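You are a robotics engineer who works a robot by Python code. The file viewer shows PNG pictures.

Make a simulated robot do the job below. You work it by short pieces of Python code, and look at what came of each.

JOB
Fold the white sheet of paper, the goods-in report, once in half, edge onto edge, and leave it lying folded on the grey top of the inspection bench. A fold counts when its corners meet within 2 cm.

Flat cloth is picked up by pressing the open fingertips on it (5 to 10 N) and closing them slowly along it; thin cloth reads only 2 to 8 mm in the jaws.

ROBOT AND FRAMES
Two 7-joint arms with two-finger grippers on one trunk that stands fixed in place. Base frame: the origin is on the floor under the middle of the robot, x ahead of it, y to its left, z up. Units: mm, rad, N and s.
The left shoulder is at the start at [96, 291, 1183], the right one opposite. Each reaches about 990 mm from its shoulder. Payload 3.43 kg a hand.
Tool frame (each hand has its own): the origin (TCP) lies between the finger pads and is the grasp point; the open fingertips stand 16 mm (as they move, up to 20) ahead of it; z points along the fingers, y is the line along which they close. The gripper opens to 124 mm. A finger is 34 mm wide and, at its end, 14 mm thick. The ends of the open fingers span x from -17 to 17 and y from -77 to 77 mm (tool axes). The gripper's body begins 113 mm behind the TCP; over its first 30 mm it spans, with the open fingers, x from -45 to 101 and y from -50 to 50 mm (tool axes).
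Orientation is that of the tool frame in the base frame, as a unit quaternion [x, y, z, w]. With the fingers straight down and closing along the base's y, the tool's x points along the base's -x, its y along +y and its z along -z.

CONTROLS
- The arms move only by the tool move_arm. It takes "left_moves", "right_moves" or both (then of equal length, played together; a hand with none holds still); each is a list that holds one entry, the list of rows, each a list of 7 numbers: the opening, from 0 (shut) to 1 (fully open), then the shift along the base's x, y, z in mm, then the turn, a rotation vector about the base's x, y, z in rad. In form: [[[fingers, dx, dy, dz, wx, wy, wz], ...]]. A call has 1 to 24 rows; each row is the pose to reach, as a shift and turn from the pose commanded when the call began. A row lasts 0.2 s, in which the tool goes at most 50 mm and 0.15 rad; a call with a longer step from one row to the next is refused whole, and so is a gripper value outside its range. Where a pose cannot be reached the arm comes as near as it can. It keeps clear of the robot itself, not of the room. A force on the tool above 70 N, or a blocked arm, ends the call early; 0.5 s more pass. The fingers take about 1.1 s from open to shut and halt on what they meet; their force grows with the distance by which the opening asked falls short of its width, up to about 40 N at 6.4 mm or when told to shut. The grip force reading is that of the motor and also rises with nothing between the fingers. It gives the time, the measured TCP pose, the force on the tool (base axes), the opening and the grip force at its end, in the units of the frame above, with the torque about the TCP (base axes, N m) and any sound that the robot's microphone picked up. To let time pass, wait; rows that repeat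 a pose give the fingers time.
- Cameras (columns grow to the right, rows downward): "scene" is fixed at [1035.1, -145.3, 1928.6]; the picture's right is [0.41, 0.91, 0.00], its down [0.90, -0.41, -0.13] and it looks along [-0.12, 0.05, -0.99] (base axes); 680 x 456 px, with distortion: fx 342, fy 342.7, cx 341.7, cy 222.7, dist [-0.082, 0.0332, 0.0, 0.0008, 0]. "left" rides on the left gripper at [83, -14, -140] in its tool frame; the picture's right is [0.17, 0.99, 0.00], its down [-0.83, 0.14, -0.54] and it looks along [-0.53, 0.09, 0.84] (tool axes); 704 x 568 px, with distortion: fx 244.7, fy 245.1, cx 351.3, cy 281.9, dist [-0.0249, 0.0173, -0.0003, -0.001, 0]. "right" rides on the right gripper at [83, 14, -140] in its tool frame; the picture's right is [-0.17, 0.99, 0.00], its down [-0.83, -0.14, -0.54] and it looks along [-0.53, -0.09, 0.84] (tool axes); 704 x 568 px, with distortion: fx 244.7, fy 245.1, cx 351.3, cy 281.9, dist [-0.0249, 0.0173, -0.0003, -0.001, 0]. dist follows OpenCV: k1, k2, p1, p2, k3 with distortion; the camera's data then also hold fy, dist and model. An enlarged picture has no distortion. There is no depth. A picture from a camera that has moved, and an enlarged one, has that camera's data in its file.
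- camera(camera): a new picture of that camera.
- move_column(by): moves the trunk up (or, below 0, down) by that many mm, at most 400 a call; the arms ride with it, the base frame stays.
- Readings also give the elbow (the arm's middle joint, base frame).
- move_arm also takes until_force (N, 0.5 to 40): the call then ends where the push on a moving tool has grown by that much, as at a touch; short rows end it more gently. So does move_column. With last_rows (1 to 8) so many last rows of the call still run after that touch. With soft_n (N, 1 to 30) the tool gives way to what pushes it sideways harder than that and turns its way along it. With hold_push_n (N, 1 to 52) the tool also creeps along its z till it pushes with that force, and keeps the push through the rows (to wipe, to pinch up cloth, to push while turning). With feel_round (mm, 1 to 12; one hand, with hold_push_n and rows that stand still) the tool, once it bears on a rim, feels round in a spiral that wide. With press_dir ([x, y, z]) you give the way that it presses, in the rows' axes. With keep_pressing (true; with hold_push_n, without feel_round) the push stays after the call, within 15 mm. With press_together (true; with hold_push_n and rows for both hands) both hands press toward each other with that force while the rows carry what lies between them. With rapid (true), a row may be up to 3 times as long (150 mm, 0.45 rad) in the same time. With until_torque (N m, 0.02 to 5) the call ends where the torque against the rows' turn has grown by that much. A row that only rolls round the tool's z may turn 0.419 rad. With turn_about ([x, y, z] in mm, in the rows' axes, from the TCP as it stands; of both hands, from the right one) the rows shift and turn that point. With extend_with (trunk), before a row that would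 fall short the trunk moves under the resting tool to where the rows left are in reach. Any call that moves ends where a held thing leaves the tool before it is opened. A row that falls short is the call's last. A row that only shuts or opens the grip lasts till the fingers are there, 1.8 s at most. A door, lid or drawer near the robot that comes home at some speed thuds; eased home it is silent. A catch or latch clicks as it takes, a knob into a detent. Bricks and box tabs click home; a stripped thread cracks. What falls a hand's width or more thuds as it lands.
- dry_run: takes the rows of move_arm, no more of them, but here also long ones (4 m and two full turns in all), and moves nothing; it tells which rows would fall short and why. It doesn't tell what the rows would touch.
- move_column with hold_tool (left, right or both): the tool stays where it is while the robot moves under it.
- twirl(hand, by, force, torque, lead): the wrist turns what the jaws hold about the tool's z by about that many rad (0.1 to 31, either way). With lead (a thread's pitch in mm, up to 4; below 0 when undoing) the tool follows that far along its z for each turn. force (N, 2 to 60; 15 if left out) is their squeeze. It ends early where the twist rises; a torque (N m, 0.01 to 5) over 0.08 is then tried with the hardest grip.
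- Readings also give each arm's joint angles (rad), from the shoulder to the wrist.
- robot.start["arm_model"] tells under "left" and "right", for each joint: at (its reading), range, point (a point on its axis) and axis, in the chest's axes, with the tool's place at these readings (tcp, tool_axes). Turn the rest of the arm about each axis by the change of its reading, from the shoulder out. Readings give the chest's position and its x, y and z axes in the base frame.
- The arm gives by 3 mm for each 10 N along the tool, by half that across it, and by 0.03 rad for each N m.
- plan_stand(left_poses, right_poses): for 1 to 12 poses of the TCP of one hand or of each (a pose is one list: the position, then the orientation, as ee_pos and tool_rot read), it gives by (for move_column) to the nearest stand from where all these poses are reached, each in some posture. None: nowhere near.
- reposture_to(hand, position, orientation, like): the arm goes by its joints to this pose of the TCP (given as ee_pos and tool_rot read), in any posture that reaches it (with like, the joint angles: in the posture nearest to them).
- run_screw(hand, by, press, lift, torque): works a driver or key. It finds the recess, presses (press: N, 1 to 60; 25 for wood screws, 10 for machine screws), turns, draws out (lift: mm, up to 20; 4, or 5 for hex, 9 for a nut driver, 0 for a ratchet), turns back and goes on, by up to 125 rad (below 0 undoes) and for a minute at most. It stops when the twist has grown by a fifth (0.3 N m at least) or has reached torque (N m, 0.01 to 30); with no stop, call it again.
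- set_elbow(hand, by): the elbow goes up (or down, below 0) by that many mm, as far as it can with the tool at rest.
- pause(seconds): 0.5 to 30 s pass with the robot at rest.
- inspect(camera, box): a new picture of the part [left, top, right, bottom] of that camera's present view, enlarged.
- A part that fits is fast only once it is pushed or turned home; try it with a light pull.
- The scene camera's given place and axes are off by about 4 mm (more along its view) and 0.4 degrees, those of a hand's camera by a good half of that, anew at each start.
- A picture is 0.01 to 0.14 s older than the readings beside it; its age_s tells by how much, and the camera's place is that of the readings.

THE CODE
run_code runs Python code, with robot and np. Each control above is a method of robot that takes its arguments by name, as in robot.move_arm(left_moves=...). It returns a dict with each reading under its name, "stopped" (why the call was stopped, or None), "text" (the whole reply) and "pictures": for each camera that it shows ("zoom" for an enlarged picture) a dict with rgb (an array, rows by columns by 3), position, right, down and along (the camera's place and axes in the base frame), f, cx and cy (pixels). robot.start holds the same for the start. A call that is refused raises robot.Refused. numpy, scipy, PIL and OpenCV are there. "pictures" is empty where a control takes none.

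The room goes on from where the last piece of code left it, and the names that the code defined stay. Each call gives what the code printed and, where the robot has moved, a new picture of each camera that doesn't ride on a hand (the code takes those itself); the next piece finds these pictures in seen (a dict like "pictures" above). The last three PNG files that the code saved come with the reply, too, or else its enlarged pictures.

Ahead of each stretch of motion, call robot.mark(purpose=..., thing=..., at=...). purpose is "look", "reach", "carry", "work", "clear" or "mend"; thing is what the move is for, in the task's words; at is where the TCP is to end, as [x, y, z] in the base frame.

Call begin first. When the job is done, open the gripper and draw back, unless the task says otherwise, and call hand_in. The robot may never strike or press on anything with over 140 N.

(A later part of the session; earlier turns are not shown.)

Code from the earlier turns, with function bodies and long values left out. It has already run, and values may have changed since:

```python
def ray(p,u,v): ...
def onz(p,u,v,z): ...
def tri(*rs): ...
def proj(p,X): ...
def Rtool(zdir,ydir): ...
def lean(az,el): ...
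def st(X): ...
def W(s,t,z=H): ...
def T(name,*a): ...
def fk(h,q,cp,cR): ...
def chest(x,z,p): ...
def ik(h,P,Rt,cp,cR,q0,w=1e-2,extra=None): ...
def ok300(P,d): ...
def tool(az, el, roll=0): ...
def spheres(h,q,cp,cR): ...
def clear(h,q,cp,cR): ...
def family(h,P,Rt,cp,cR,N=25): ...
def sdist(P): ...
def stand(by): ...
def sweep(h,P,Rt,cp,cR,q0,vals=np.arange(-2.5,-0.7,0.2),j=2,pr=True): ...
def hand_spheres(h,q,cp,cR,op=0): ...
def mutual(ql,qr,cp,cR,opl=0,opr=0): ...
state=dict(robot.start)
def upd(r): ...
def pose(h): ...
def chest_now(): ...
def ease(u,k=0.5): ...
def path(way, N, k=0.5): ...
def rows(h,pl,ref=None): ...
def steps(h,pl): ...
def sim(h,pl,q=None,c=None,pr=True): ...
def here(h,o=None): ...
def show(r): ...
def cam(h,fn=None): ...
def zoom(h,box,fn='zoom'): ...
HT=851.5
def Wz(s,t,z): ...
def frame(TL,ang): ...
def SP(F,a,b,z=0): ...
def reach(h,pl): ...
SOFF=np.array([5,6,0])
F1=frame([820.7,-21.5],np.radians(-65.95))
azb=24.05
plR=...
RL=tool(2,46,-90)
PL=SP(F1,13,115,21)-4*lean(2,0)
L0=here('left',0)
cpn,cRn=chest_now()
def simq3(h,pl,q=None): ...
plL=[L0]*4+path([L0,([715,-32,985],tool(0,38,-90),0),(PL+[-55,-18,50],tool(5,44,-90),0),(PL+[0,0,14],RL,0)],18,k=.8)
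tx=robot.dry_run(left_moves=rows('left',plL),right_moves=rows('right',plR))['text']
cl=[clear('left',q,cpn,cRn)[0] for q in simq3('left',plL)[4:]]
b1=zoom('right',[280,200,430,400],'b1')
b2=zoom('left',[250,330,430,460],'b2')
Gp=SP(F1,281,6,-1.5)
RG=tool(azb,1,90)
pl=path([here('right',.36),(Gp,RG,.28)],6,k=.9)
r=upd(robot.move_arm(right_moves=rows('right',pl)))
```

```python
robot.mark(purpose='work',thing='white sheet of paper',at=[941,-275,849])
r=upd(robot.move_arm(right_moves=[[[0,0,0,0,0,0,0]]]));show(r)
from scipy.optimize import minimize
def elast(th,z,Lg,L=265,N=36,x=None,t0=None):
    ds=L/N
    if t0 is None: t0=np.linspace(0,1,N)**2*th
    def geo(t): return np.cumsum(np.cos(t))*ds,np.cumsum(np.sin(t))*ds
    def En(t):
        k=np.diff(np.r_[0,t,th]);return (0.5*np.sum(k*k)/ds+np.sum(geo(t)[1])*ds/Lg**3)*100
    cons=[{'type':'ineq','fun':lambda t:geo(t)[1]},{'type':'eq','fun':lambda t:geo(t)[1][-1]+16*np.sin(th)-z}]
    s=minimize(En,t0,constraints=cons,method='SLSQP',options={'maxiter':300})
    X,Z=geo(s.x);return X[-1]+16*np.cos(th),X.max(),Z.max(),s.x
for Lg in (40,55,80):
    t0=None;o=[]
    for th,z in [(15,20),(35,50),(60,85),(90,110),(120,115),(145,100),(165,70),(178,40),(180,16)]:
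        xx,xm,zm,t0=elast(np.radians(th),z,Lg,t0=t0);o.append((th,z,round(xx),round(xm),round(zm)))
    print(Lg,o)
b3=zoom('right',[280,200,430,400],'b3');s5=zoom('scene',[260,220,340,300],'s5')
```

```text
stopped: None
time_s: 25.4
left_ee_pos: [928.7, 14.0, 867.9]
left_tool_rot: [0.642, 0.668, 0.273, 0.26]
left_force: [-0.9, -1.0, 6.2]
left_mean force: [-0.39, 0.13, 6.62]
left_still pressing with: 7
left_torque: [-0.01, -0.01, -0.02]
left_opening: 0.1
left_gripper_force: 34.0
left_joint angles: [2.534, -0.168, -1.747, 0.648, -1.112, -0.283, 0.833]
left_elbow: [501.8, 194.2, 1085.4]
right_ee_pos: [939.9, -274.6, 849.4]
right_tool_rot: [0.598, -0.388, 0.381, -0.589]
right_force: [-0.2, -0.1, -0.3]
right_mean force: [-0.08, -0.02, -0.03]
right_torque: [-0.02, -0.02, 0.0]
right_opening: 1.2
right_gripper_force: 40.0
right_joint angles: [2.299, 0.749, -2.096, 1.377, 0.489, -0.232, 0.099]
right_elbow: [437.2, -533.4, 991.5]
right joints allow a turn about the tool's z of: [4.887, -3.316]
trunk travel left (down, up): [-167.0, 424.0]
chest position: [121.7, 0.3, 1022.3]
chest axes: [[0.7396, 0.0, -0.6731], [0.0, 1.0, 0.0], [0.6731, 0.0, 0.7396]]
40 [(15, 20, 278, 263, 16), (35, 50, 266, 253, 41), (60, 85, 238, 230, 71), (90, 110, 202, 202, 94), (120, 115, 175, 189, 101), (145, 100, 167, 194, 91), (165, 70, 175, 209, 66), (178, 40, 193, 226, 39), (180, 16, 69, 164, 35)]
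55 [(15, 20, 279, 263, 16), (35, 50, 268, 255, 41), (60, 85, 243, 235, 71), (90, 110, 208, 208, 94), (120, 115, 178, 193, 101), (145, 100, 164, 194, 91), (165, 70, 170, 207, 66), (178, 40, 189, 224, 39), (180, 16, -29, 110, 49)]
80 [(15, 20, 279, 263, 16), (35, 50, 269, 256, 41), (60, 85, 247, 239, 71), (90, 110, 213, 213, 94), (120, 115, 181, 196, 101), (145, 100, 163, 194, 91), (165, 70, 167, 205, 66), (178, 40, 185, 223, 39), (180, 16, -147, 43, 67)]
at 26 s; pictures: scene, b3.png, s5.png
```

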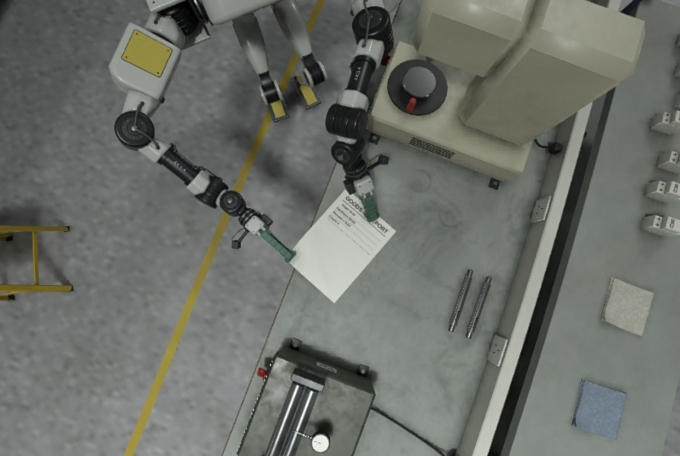

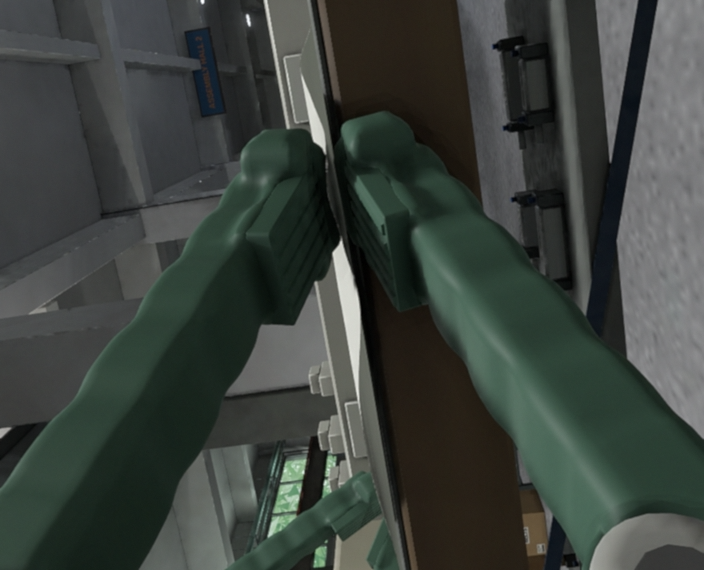

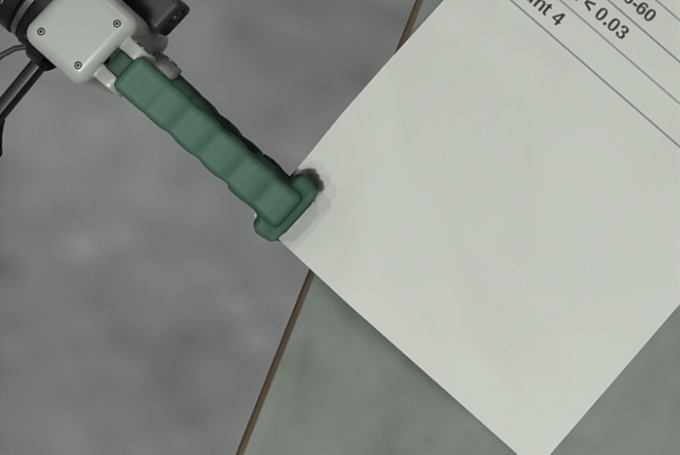

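```python
def FP(a,z,th,el,b=6): return (SP(F1,a,b,z),tool(azb,el,90-th),0)
way=[here('right',0),FP(277,22,15,1),FP(265,52,35,2),FP(240,86,60,3),FP(205,106,90,5),FP(168,108,120,7),FP(135,94,148,9),FP(100,72,170,11)]
pl1=path(way,24,k=.25);print(steps('right',pl1))
pl2=path([way[-1],FP(55,42,180,14),FP(16,18,180,17)],8,k=.6)
qr=simq3('right',pl1+pl2);qL=np.array(state['left_joint angles']);cpn,cRn=chest_now()
print([mutual(qL,q,cpn,cRn) for q in qr[14:]]);print([clear('right',q,cpn,cRn)[0] for q in qr]);print(qr[-1].round(2))
print(reach('right',pl1));print(reach('right',pl1[1::2]+pl2))
```

```text
(np.float64(13.3), 0.139)
[(128, 'body', 'finger'), (119, 'body', 'finger'), (103, 'wrist', 'cam'), (89, 'wrist', 'cam'), (77, 'wrist', 'cam'), (66, 'wrist', 'cam'), (58, 'wrist', 'cam'), (53, 'wrist', 'cam'), (51, 'wrist', 'cam'), (52, 'wrist', 'cam'), (52, 'wrist', 'cam'), (52, 'body', 'finger'), (44, 'body', 'finger'), (36, 'body', 'finger'), (29, 'body', 'finger'), (25, 'body', 'finger'), (24, 'body', 'finger'), (24, 'body', 'finger')]
[117, 117, 118, 119, 121, 123, 126, 129, 131, 133, 135, 136, 135, 134, 133, 131, 130, 127, 122, 117, 113, 107, 101, 94, 91, 85, 76, 65, 55, 48, 42, 38]
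[ 2.62  0.4  -2.12  1.79 -0.18 -0.77 -2.53]
every row is in reach
every row is in reach
at 26 s; pictures: scene
```

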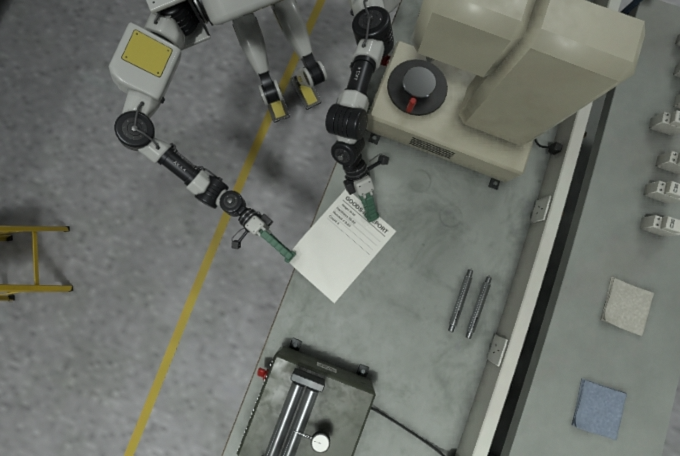

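```python
robot.mark(purpose='work',thing='white sheet of paper',at=[float(x) for x in pl1[-1][0]])
r=upd(robot.move_arm(right_moves=rows('right',pl1)));show(r)
R6=cam('right');L6=cam('left');s6=zoom('scene',[260,140,430,310],'s6')
```

```text
stopped: None
time_s: 31.3
left_ee_pos: [928.2, 13.7, 867.9]
left_tool_rot: [0.642, 0.668, 0.273, 0.26]
left_force: [0.2, 0.0, 7.3]
left_still pressing with: 7
left_torque: [0.0, 0.0, -0.03]
left_opening: 0.1
left_gripper_force: 33.7
left_joint angles: [2.525, -0.166, -1.735, 0.649, -1.11, -0.297, 0.826]
left_elbow: [506.5, 192.2, 1087.1]
right_ee_pos: [867.6, -111.5, 923.9]
right_tool_rot: [0.476, 0.608, 0.562, 0.299]
right_force: [-0.7, -0.3, -0.3]
right_torque: [0.01, -0.03, -0.03]
right_opening: 0.7
right_gripper_force: 40.0
right_joint angles: [2.615, 0.595, -2.094, 1.765, -0.005, -0.644, -2.576]
right_elbow: [462.0, -484.3, 1095.4]
right joints allow a turn about the tool's z of: [6.283, -0.698]
trunk travel left (down, up): [-167.0, 424.0]
chest position: [122.3, -0.3, 1025.1]
chest axes: [[0.7407, 0.0, -0.6719], [0.0, 1.0, 0.0], [0.6719, 0.0001, 0.7407]]
at 32 s; pictures: scene, right.png, left.png, s6.png
```

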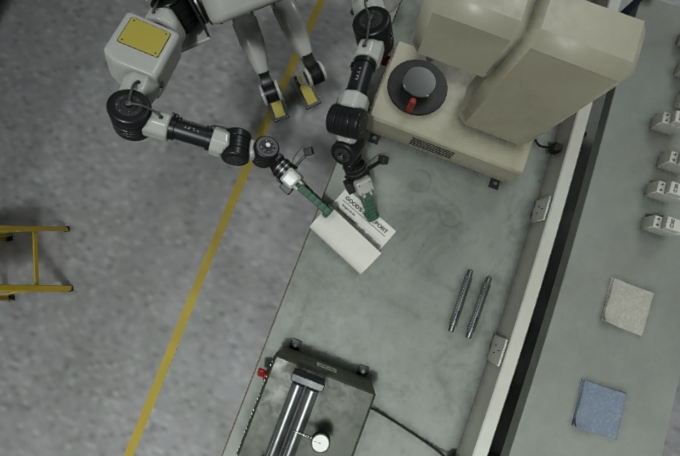

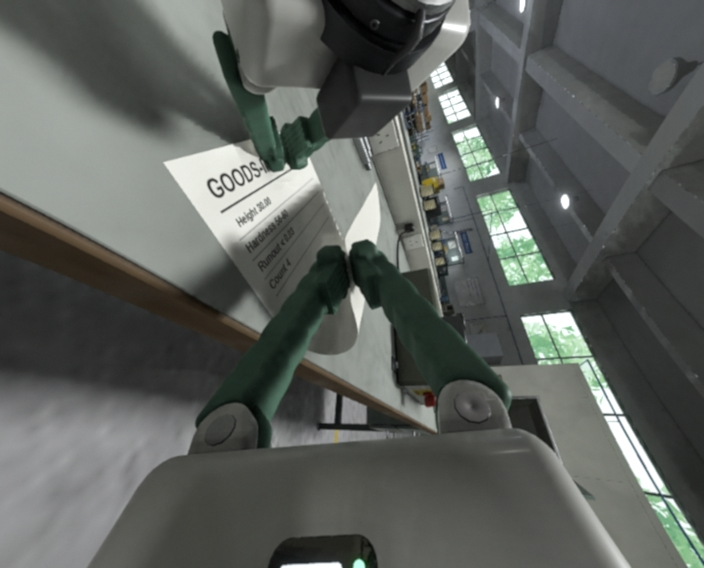

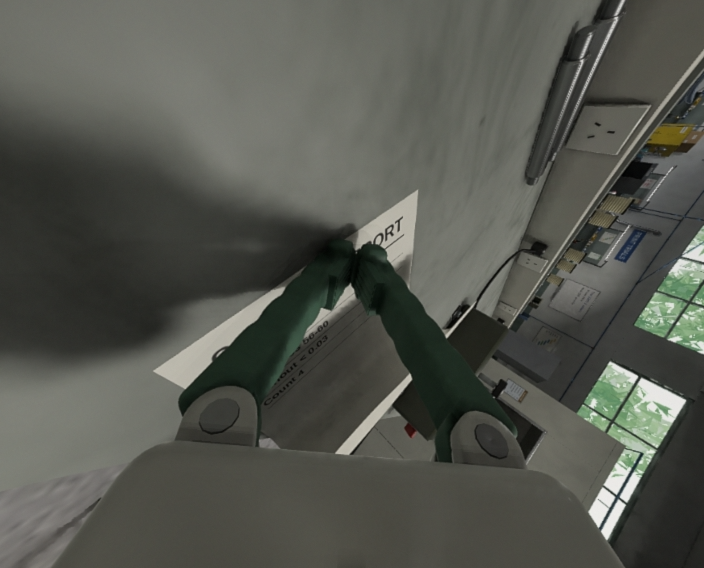

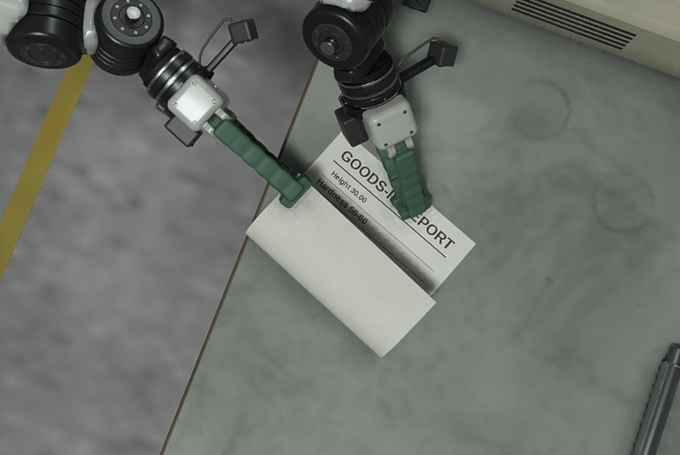

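```python
def sray(p,u,v): o,d=ray(p,u,v);return o+SOFF,d
def ab(X,F=None): F=F or F1; X=np.array(X)-F[0];return np.array([X@F[1],X@F[2],X[2]]).round(1)
def TA(nm,*a): x,er=tri(*a);print(nm,ab(x),np.round(er,1));return x
TA('flap far corner',sray(s6,435.5,301),ray(R6,377,183))
print('TL',ab(onz(s6,334.5,137,HT)+SOFF),ab(onz(R6,164,162,HT)),ab(onz(L6,153,372,HT)))
print('TR',ab(onz(s6,476,244,HT)+SOFF),ab(onz(L6,418,190,HT)))
print('right tcp',ab(state['right_ee_pos']),'left tcp',ab(state['left_ee_pos']))
c1=zoom('right',[230,110,430,370],'c1');c2=zoom('scene',[305,190,385,250],'c2')
```

```text
flap far corner [ 92.2 211.9  70.2] [1.3 1.3]
TL [15. -4.  0.] [ 3.2 -4.4  0. ] [-0.7 -1.2  0. ]
TR [  0.3 208.2   0. ] [ -1.7 209.1   0. ]
right tcp [101.3   6.2  72.4] left tcp [ 11.7 112.5  16.4]
at 35 s; pictures: c1.png, c2.png
```

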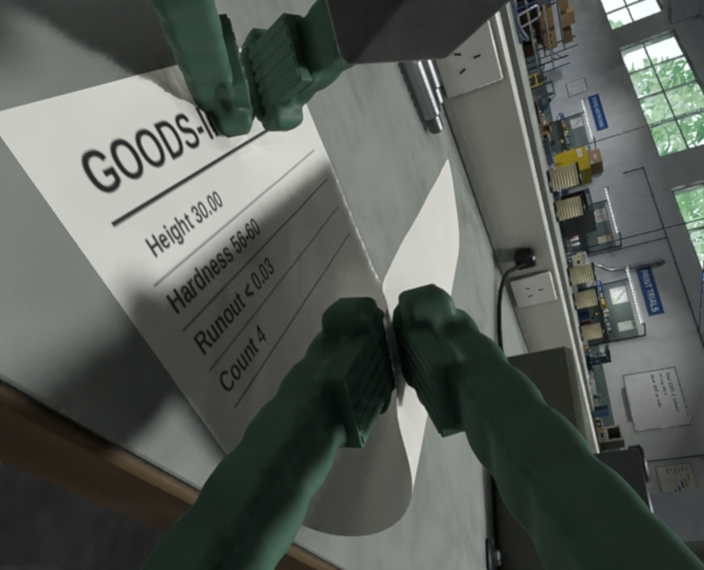

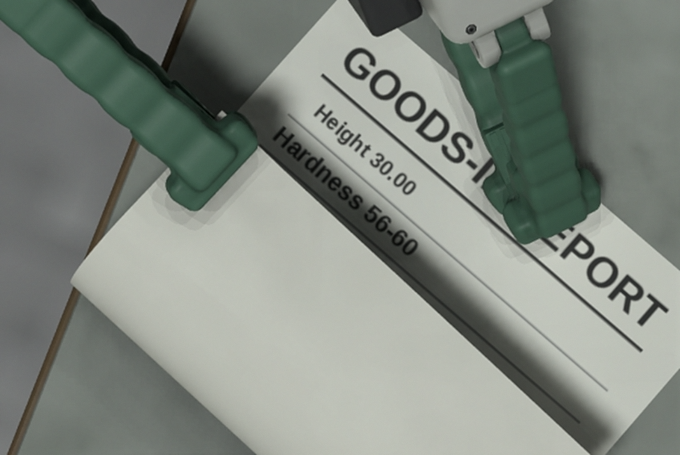

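```python
print('flap near corner',ab(onz(c2,219,112,HT+74)+SOFF))
def FP2(a,z,th,el,b=6,yaw=1.5): return (SP(F1,a,b,z),tool(azb+yaw,el,90-th),0)
plA=path([here('right',0),FP2(58,32,180,15)],6,k=.6);print(steps('right',plA))
PLn,RLn=pose('left')
plB_L=path([(PLn,RLn,0),(PLn+[0,0,58]+F1[1]*8,RLn,0)],5,k=.8);plB_L+= [plB_L[-1]]*3
print(reach('left',plB_L));print([clear('left',q,cpn,cRn) for q in simq3('left',plB_L)][-1])
robot.mark(purpose='work',thing='white sheet of paper',at=[float(x) for x in plA[-1][0]])
r=upd(robot.move_arm(right_moves=rows('right',plA)));print(r['stopped'],ab(r['right_ee_pos']),r['right_force'],r['right_opening'],r['left_force'])
R7=cam('right');L7=cam('left');s7=zoom('scene',[290,160,420,290],'s7')
```

```text
flap near corner [86.3  3.8 74. ]
(np.float64(12.5), 0.041)
left hand would fall short: row 3, 4, 5, 6, 7, 8 (row 3: the arm would meet the robot's body; short by 16.0 mm and 0.0 rad; the last pose is in reach with the trunk moved by 100.0 mm; with extend_with the robot looks for a place from which the rows are in reach)
(59, 'head', 'fore')
None [57.1  7.7 31.1] [0.3, 0.1, -0.8] 0.7 [0.0, 0.4, 8.1]
at 38 s; pictures: scene, right.png, left.png, s7.png
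```

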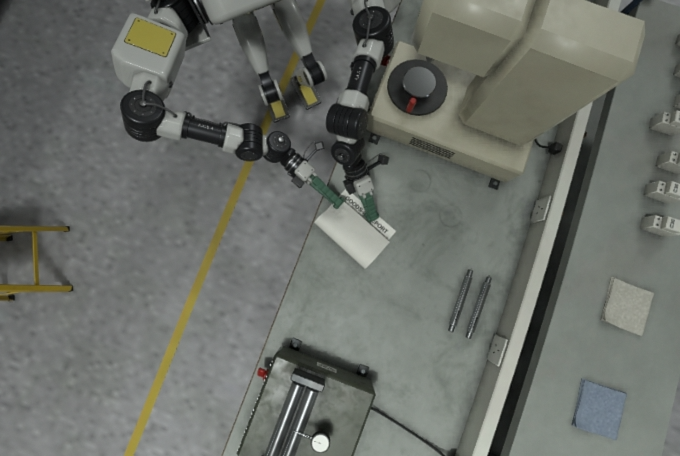

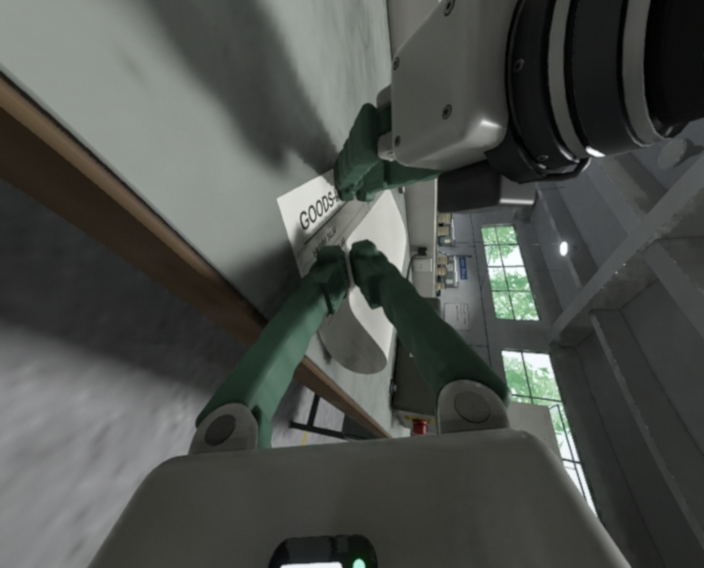

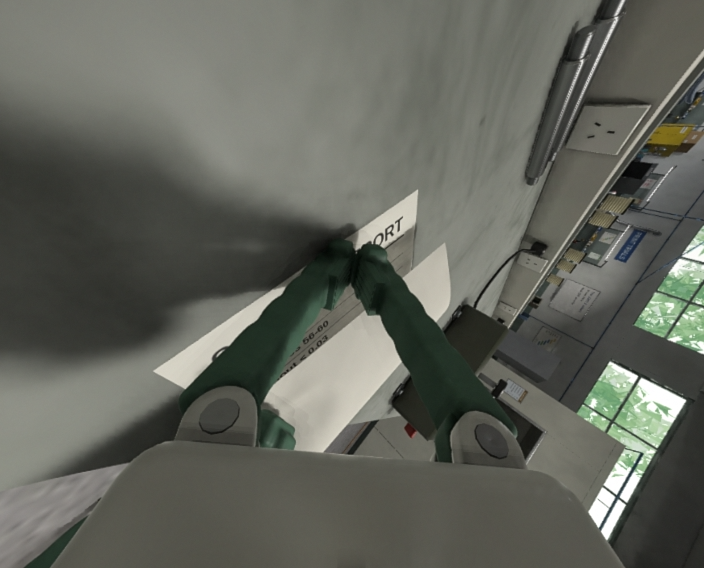

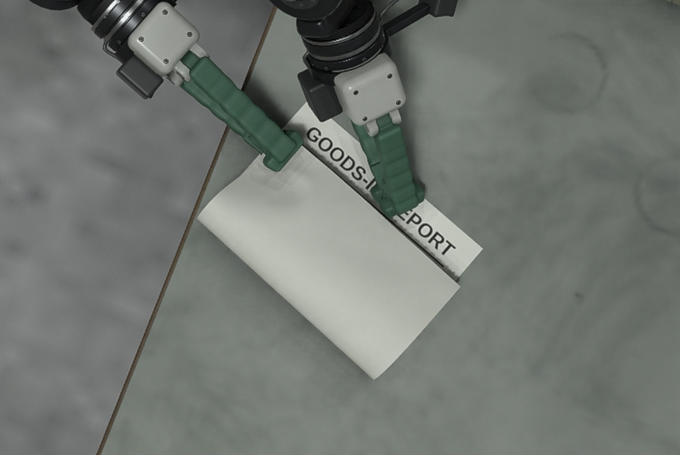

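```python
TA('flap far corner',sray(s7,460,285.5),ray(L7,445,242))
print('near',ab(onz(s7,282,129,HT+33)+SOFF))
PLn,RLn=pose('left');cpn,cRn=chest_now()
qE=simq3('right',[FP2(16,20,180,17)])[-1]
for d,azl,ell in [([-20,0,42],2,46),([-40,0,45],2,46),([0,0,45],2,40),([0,0,45],0,38),([-10,5,45],0,42),([10,5,45],0,37)]:
    pl=path([(PLn,RLn,0),(PLn+d,tool(azl,ell,-90),0)],5,k=.8);q=simq3('left',pl)[-1]
    print(d,azl,ell,reach('left',pl)[:110],clear('left',q,cpn,cRn),mutual(q,qE,cpn,cRn))
```

```text
flap far corner [ 42.5 213.4  29.7] [1.6 1.6]
near [43.5  2.7 33. ]
[-20, 0, 42] 2 46 every row is in reach (32, 'head', 'fore') (45, 'finger', 'finger')
[-40, 0, 45] 2 46 every row is in reach (18, 'head', 'upper') (39, 'finger', 'finger')
[0, 0, 45] 2 40 every row is in reach (31, 'head', 'upper') (47, 'body', 'finger')
[0, 0, 45] 0 38 every row is in reach (20, 'head', 'upper') (45, 'body', 'finger')
[-10, 5, 45] 0 42 every row is in reach (18, 'head', 'upper') (51, 'finger', 'finger')
[10, 5, 45] 0 37 every row is in reach (22, 'head', 'upper') (49, 'body', 'finger')
at 43 s; pictures: scene
```

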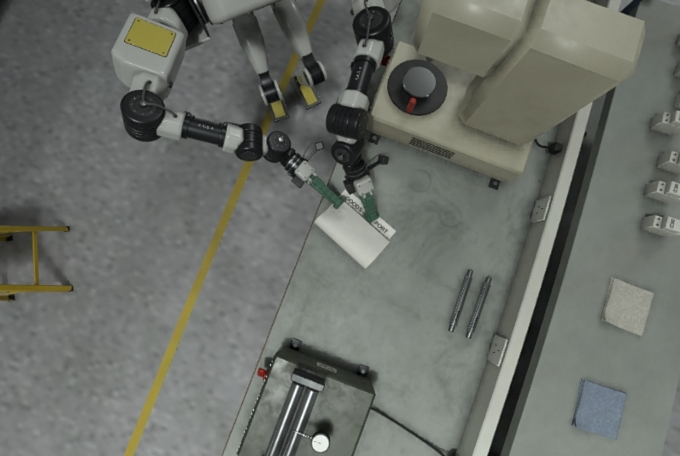

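```python
plB_L=path([(PLn,RLn,0),(PLn+[-20,0,45],RLn,0)],4,k=.7);plB_L+=[plB_L[-1]]*4
R0_=here('right',0)
plB_R=[R0_]*2+path([R0_,FP2(14.5,22,180,17,b=4)],6,k=.8)
tx=robot.dry_run(left_moves=rows('left',plB_L),right_moves=rows('right',plB_R))['text'];print(tx)
if tx.startswith('every'):
    robot.mark(purpose='work',thing='white sheet of paper',at=[float(x) for x in plB_R[-1][0]])
    r=upd(robot.move_arm(left_moves=rows('left',plB_L),right_moves=rows('right',plB_R)));print(r['stopped'],ab(r['right_ee_pos']),r['right_force'],r['right_opening'],ab(r['left_ee_pos']),r['left_force'])
    R8=cam('right');L8=cam('left');s8=zoom('scene',[290,160,420,290],'s8')
```

```text
every row is in reach
None [14.9  4.4 21.7] [0.9, -0.3, -0.6] 0.7 [ 3.  94.8 57.4] [0.2, 0.0, -0.3]
at 45 s; pictures: scene, right.png, left.png, s8.png
```

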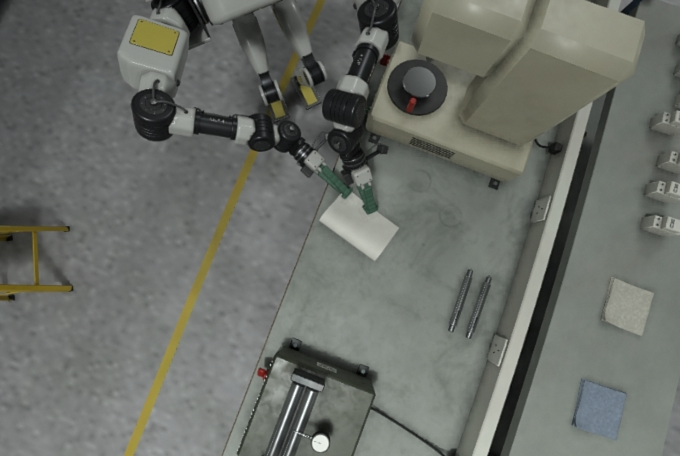

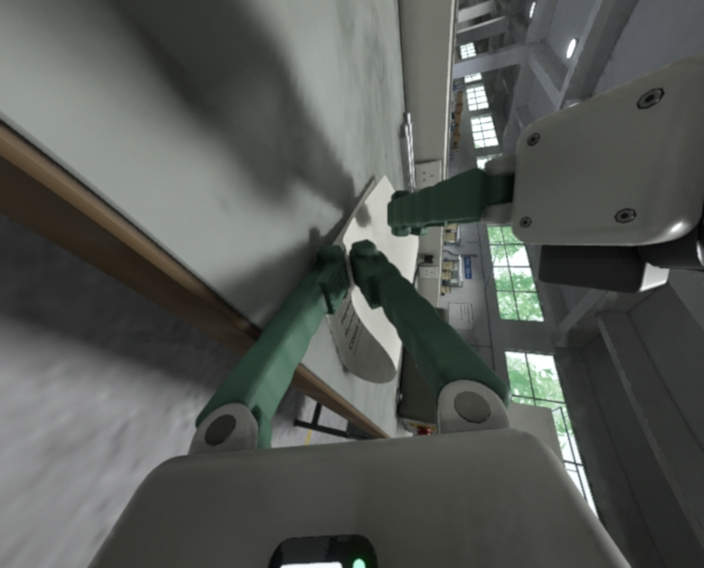

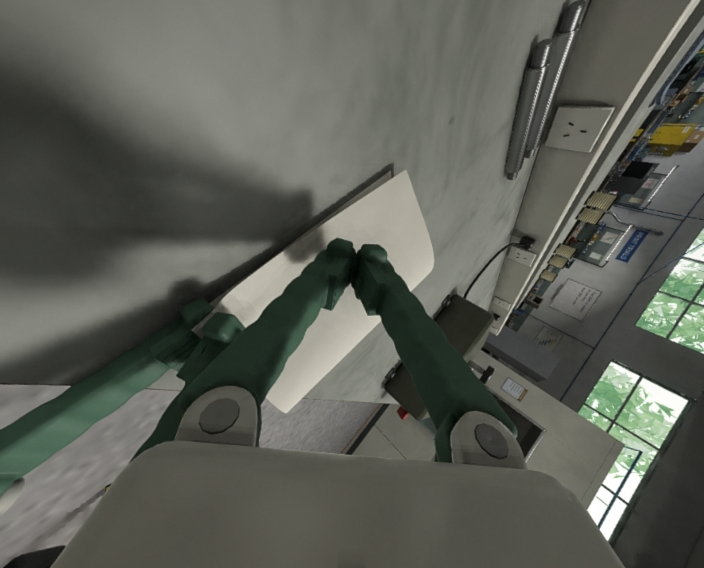

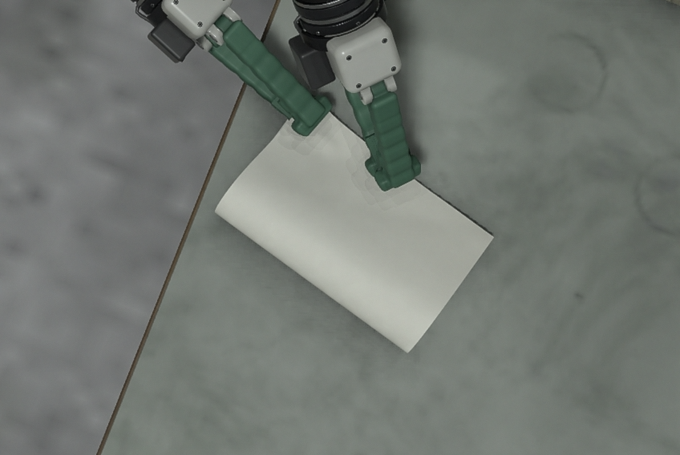

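```python
d1=zoom('left',[340,140,440,220],'d1');d2=zoom('left',[150,270,270,370],'d2');d3=zoom('right',[300,160,420,350],'d3')
```

```text
at 45 s; pictures: d1.png, d2.png, d3.png
```

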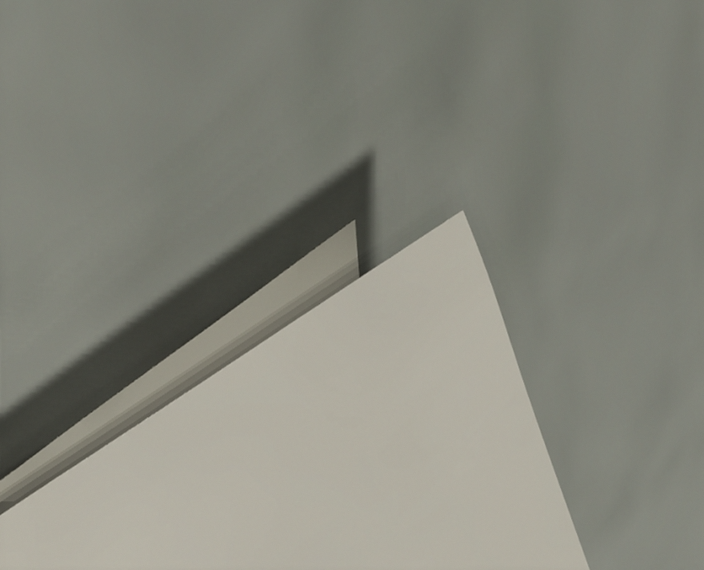

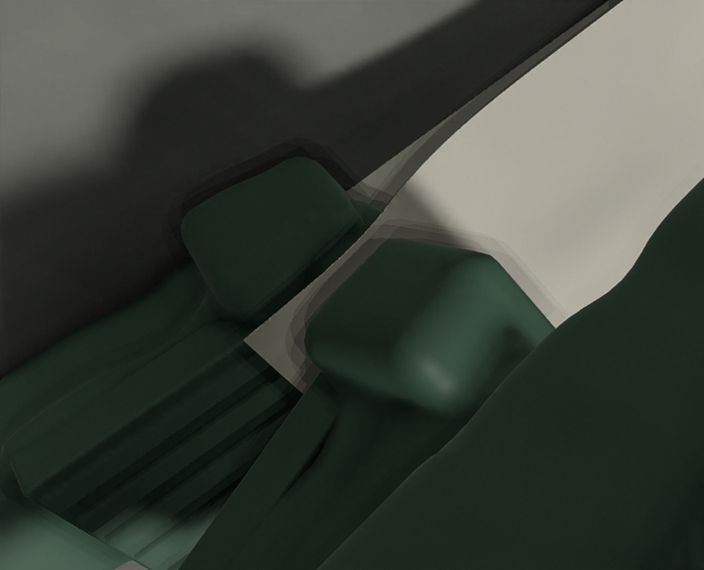

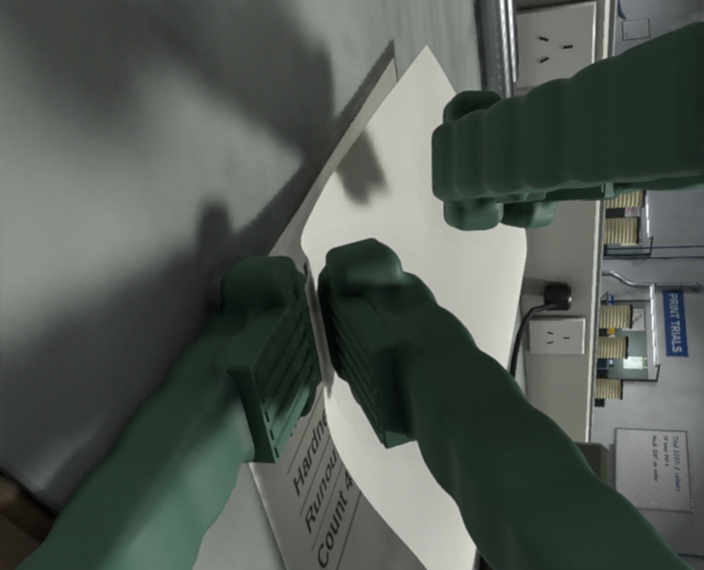

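```python
TA('top far',ray(d1,463,210.5),ray(d3,427,45),sray(s8,494,237))
TA('top far hands',ray(d1,463,210.5),ray(d3,427,45))
TA('bottom far hands',ray(d1,355,220),ray(d3,393,55))
print('bottom far on plane',ab(onz(d1,355,220,HT)),ab(onz(d3,393,55,HT)))
print('bottom edge',[ab(onz(d1,0,480,HT)),ab(onz(d2,350,189,HT)),ab(onz(d2,600,8,HT)),ab(onz(d3,272,255,HT))])
print('bottom near long edge',ab(onz(d3,250,465,HT)),ab(onz(d3,284,569,HT)))
print('top near',ab(onz(d2,244,341,HT+21)),ab(onz(d2,244,341,HT+23)))
print('loop ends',ab(onz(s8,216,211,HT+22)+SOFF),ab(onz(s8,409,352,HT+22)+SOFF))
```

```text
top far [-13.2 208.6  12.9] [1.7 0.4 1.4]
top far hands [-13.  211.6  12. ] [0.7 0.7]
bottom far hands [-11.1 206.1  -1.9] [0.3 0.3]
bottom far on plane [-12.7 203.7   0. ] [-12.1 198.7   0. ]
bottom edge [array([ -6. , 138.5,   0. ]), array([ 6.2, 16.8,  0. ]), array([ 2.9, 51.9,  0. ]), array([ 7.2, 37.1,  0. ])]
bottom near long edge [46.6 -1.3  0. ] [87.   1.7  0. ]
top near [-1.4  1.7 21. ] [-3.2  2.1 23. ]
loop ends [136.7   6.6  22. ] [116.8 217.3  22. ]
at 45 s; pictures: none, as the robot has not moved
```

```python
P,Rm=pose('right');d=F1[1]*7.5+F1[2]*-4
rw=[[0,float(d[0]*u),float(d[1]*u),-1.5*u,0,0,float(np.radians(1.5)*u)] for u in (.35,.75,1)]
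rw+=[[0,float(d[0]),float(d[1]),-1.5-1.5*i,0,0,float(np.radians(1.5))] for i in range(1,7)]
robot.mark(purpose='work',thing='white sheet of paper',at=[float(x) for x in P+d+[0,0,-4]])
r=upd(robot.move_arm(right_moves=[rw],until_force=3));print(r['stopped'],ab(r['right_ee_pos']),r['right_force'],r['right_opening'])
d1=zoom('left',[340,140,440,220],'d1');d2=zoom('left',[150,270,270,370],'d2');d3=zoom('right',[300,160,420,350],'d3')
```

```text
stopped in row 8 (right hand): the force on the tool changed by as much as was asked; the commanded pose now lies on the row's line, as far along as the tool got [22.6 -0.6 17.2] [0.0, 0.2, 0.4] 0.7
at 48 s; pictures: scene, d1.png, d2.png, d3.png
```

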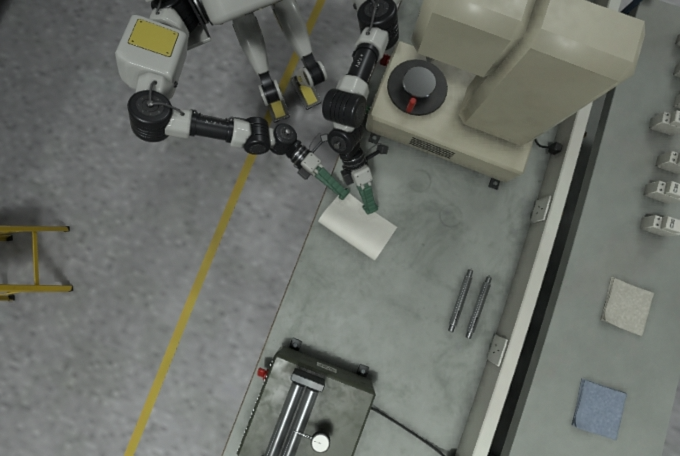

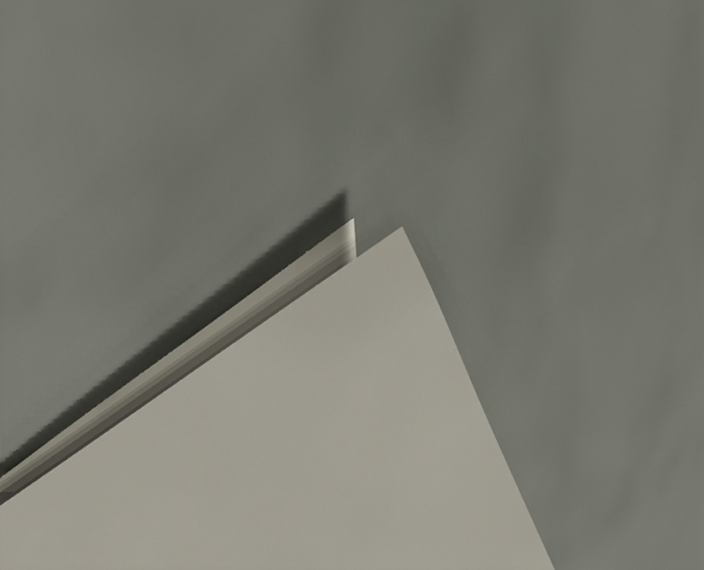

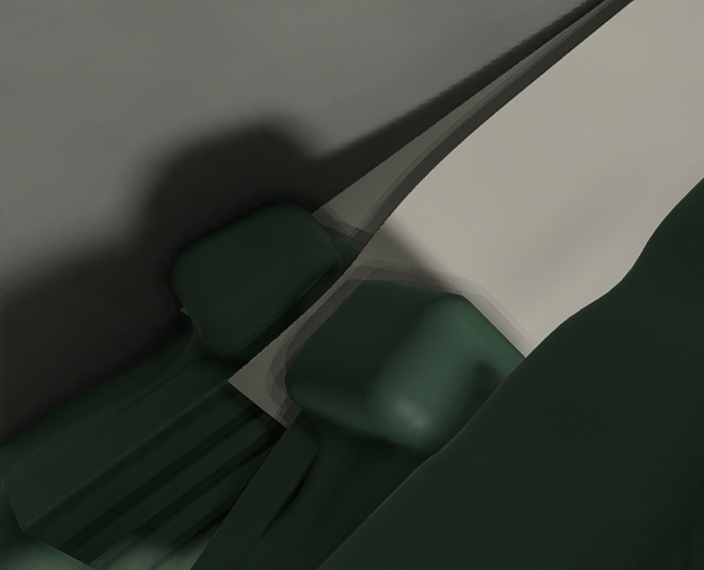

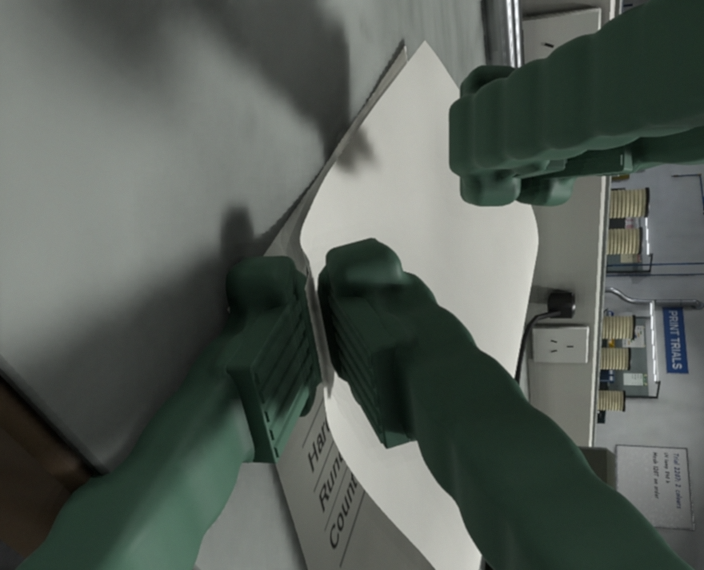

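```python
TA('top far hands',ray(d1,402.5,227),ray(d3,426,41))
TA('bottom far hands',ray(d1,353,218),ray(d3,405,45))
print('near bottom',ab(onz(d2,180,311,HT-1)),'near top',ab(onz(d2,228,380,HT+17.5)))
F2=frame(SP(F1,7.5,-3),np.radians(-65.95+5.2))
PLn,RLn=pose('left');tp=SP(F2,22,108,16.4);print(tp,ab(PLn,F2))
pl=path([(PLn,RLn,0),(tp+[0,0,11],RLn,0)],4,k=.7)
cpn,cRn=chest_now();q=simq3('left',pl+[(tp,RLn,0)])[-1]
tx=reach('left',pl+[(tp,RLn,0)]);print(tx,clear('left',q,cpn,cRn),mutual(q,state['right_joint angles'],cpn,cRn))
```

```text
top far hands [-10.9 207.1   5.6] [0.8 0.8]
bottom far hands [-10.  207.8  -3.7] [0.4 0.4]
near bottom [ 9.  -4.8 -1. ] near top [ 5.  -2.8 17.5]
[925.99616838   4.00465457 867.9       ] [ 4.4 97.7 57.4]
every row is in reach (50, 'wheel', 'upper') (24, 'body', 'finger')
at 48 s; pictures: scene
```

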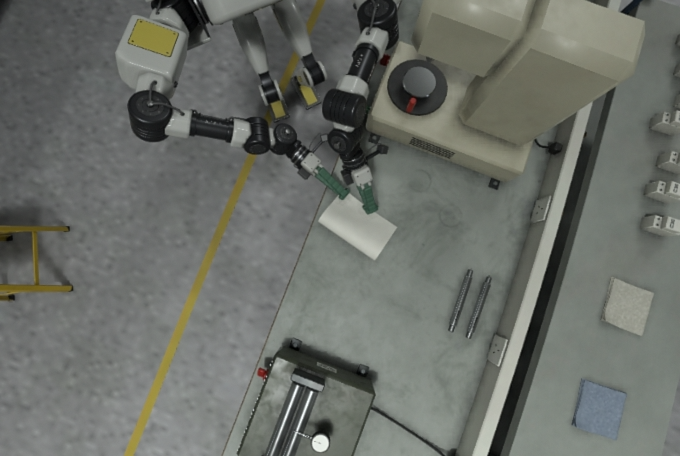

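```python
pl=path([(PLn,RLn,0),(tp+[0,0,7],RLn,0)],4,k=.7)
robot.mark(purpose='work',thing='white sheet of paper',at=[float(x) for x in tp])
r=upd(robot.move_arm(left_moves=rows('left',pl)));print(r['stopped'],ab(r['left_ee_pos'],F2),r['left_force'])
r=upd(robot.move_arm(left_moves=[[[0,0,0,0,0,0,0]]*5],hold_push_n=12,press_dir=[0,0,-1],keep_pressing=True));show(r)
R9=cam('right');L9=cam('left');s9=zoom('scene',[290,160,420,290],'s9')
```

```text
None [ 23.2 107.1  23.6] [0.0, 0.3, -0.1]
stopped: None
time_s: 50.8
left_ee_pos: [925.2, 2.8, 868.9]
left_tool_rot: [0.642, 0.667, 0.274, 0.261]
left_force: [-2.5, 1.3, 12.4]
left_mean force: [-1.04, 0.38, 6.59]
left_still pressing with: 12
left_torque: [-0.01, 0.01, -0.01]
left_opening: 0.1
left_gripper_force: 34.2
left_joint angles: [2.454, -0.173, -1.464, 0.597, -1.147, -0.524, 0.654]
left_elbow: [505.2, 197.0, 1065.7]
right_ee_pos: [829.7, -42.5, 869.6]
right_tool_rot: [0.42, 0.682, 0.508, 0.315]
right_force: [2.2, 1.5, -0.4]
right_mean force: [1.18, 0.33, 0.02]
right_torque: [0.04, -0.01, 0.01]
right_opening: 0.7
right_gripper_force: 40.0
right_joint angles: [2.602, 0.461, -2.117, 1.808, -0.099, -0.728, -2.634]
right_elbow: [484.1, -435.0, 1095.4]
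left joints allow a turn about the tool's z of: [0.349, -1.047]
trunk travel left (down, up): [-166.0, 424.0]
chest position: [122.0, -0.0, 1021.2]
chest axes: [[0.7394, -0.0001, -0.6732], [0.0, 1.0, -0.0002], [0.6732, 0.0001, 0.7394]]
at 51 s; pictures: scene, right.png, left.png, s9.png
```

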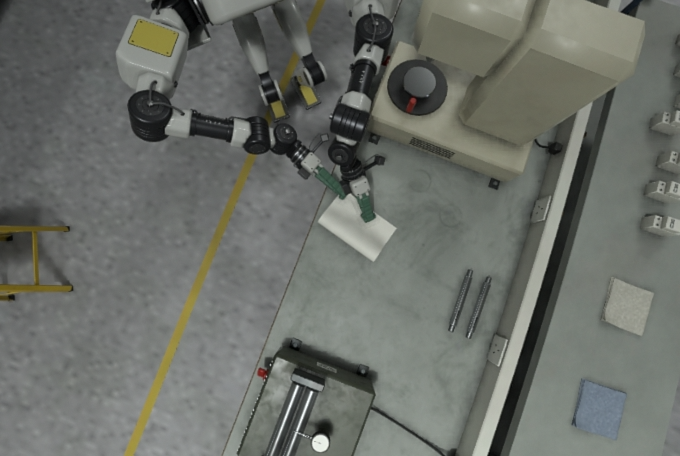

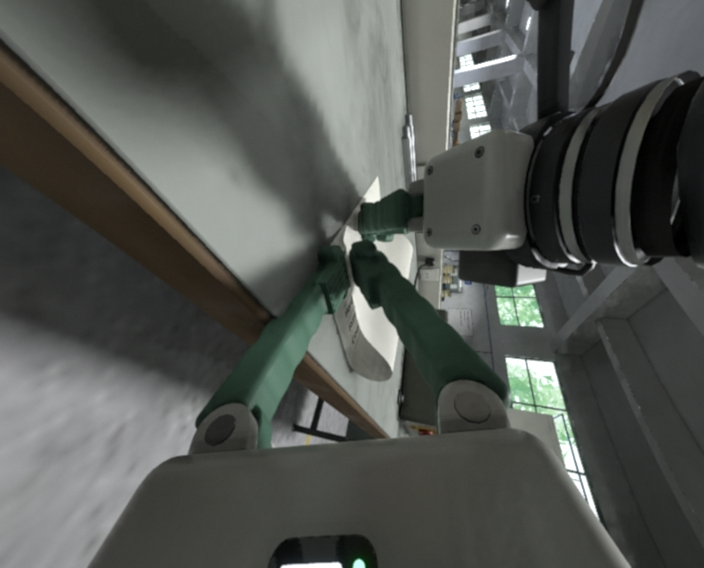

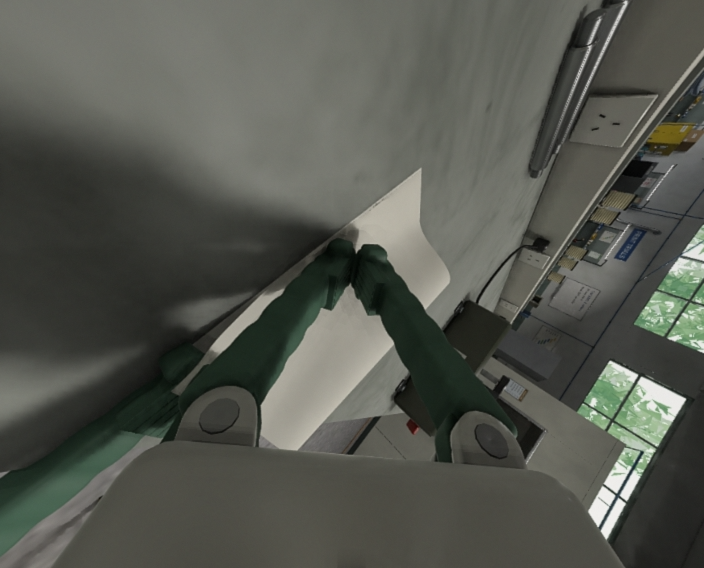

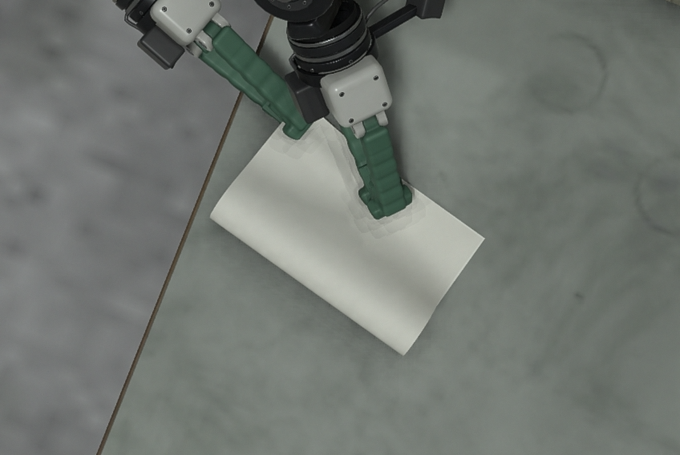

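```python
cpn,cRn=chest_now();print(clear('left',state['left_joint angles'],cpn,cRn))
P,Rm=pose('right');print(ab(P,F2))
bz=np.degrees(np.arctan2(F2[2][1],F2[2][0]));print(bz)
plr=[(P+[0,0,2.5],Rm,.05),(P+[0,0,5],Rm,.09),(P+[0,0,5]-F2[2]*4,Rm,.09)]
RC=tool(22,30,0)
plr+=path([plr[-1],(SP(F2,17,-32,26),Rm,.09),(SP(F2,85,-35,55),tool(26,22,-72),0),(SP(F2,120,20,78),tool(23,28,-22),0),(SP(F2,108,95,72),RC,0)],19,k=.5)
print(steps('right',plr),reach('right',plr))
qr=simq3('right',plr);print([mutual(state['left_joint angles'],q,cpn,cRn,0,10)[0] for q in qr]);print([clear('right',q,cpn,cRn)[0] for q in qr])
for b_,el_,az_ in [(140,30,22),(180,30,20),(180,25,18),(188,25,17),(188,22,16),(10,30,22)]:
    print(b_,el_,reach('right',plr[::2]+[(SP(F2,141,95,21),RC,0),(SP(F2,141,b_,30),tool(az_,el_,0),0),(SP(F2,141,b_,17),tool(az_,el_,0),0)])[:160])
```

```text
(33, 'wheel', 'upper')
[15.5  1.3 18.1]
29.25
(np.float64(23.8), 0.113) every row is in reach
[17, 15, 17, 26, 32, 38, 49, 55, 45, 35, 29, 26, 26, 29, 36, 45, 54, 49, 38, 28, 18, 12]
[46, 48, 50, 64, 76, 90, 107, 119, 120, 120, 120, 121, 122, 122, 122, 121, 119, 114, 109, 105, 102, 101]
140 30 every row is in reach
180 30 every row is in reach
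180 25 every row is in reach
188 25 every row is in reach
188 22 every row is in reach
10 30 every row is in reach
at 51 s; pictures: scene
```

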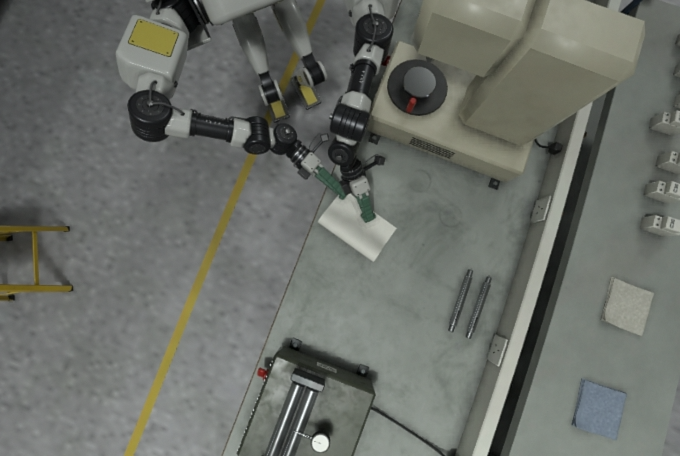

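```python
robot.mark(purpose='clear',thing='white sheet of paper',at=[float(x) for x in SP(F2,17,-32,24)])
r=upd(robot.move_arm(right_moves=[[[.04,0,0,2,0,0,0],[.08,0,0,4.5,0,0,0]]]));print(r['stopped'],r['right_opening'],r['right_force'],ab(r['right_ee_pos'],F2))
if r['right_opening']>6:
    P,Rm=pose('right');RC=tool(28,30,0)
    plr=path([(P,Rm,.08),(SP(F2,17,-32,25),Rm,.08),(SP(F2,90,-35,55),tool(28,22,-72),0),(SP(F2,128,20,78),tool(28,28,-22),0),(SP(F2,118,95,70),RC,0)],19,k=.5)
    qr=simq3('right',plr);print(steps('right',plr),[mutual(state['left_joint angles'],q,cpn,cRn,0,10)[0] for q in qr])
    tx=reach('right',plr);print(tx)
    if tx.startswith('every'):
        robot.mark(purpose='reach',thing='fold of the white sheet of paper',at=[float(x) for x in plr[-1][0]])
        r=upd(robot.move_arm(right_moves=rows('right',plr)));show(r)
        R10=cam('right');L10=cam('left');s10=zoom('scene',[290,160,420,290],'s10')
```

```text
None 10.1 [0.1, 0.0, -0.6] [15.7 -0.5 22.6]
(np.float64(25.9), 0.111) [27, 32, 39, 51, 61, 52, 45, 40, 38, 40, 44, 51, 61, 67, 62, 54, 45, 38, 32]
every row is in reach
stopped: None
time_s: 57.0
left_ee_pos: [925.4, 2.8, 868.9]
left_tool_rot: [0.642, 0.668, 0.273, 0.261]
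left_force: [-1.7, -0.2, 12.1]
left_still pressing with: 12
left_torque: [0.0, 0.02, 0.02]
left_opening: 0.1
left_gripper_force: 33.9
left_joint angles: [2.445, -0.175, -1.468, 0.59, -1.138, -0.524, 0.649]
left_elbow: [507.4, 192.1, 1066.9]
right_ee_pos: [962.0, -84.3, 920.6]
right_tool_rot: [0.841, 0.21, 0.484, -0.121]
right_force: [-0.4, 0.9, 0.1]
right_torque: [-0.01, -0.04, -0.05]
right_opening: 0.0
right_gripper_force: 37.3
right_joint angles: [2.45, 0.354, -1.613, 1.124, -0.63, -0.175, -1.328]
right_elbow: [502.8, -395.8, 1067.3]
right joints allow a turn about the tool's z of: [6.283, -2.269]
trunk travel left (down, up): [-166.0, 424.0]
chest position: [120.5, 0.6, 1025.5]
chest axes: [[0.7417, 0.0001, -0.6708], [0.0, 1.0, 0.0001], [0.6708, 0.0, 0.7417]]
at 57 s; pictures: scene, right.png, left.png, s10.png
```

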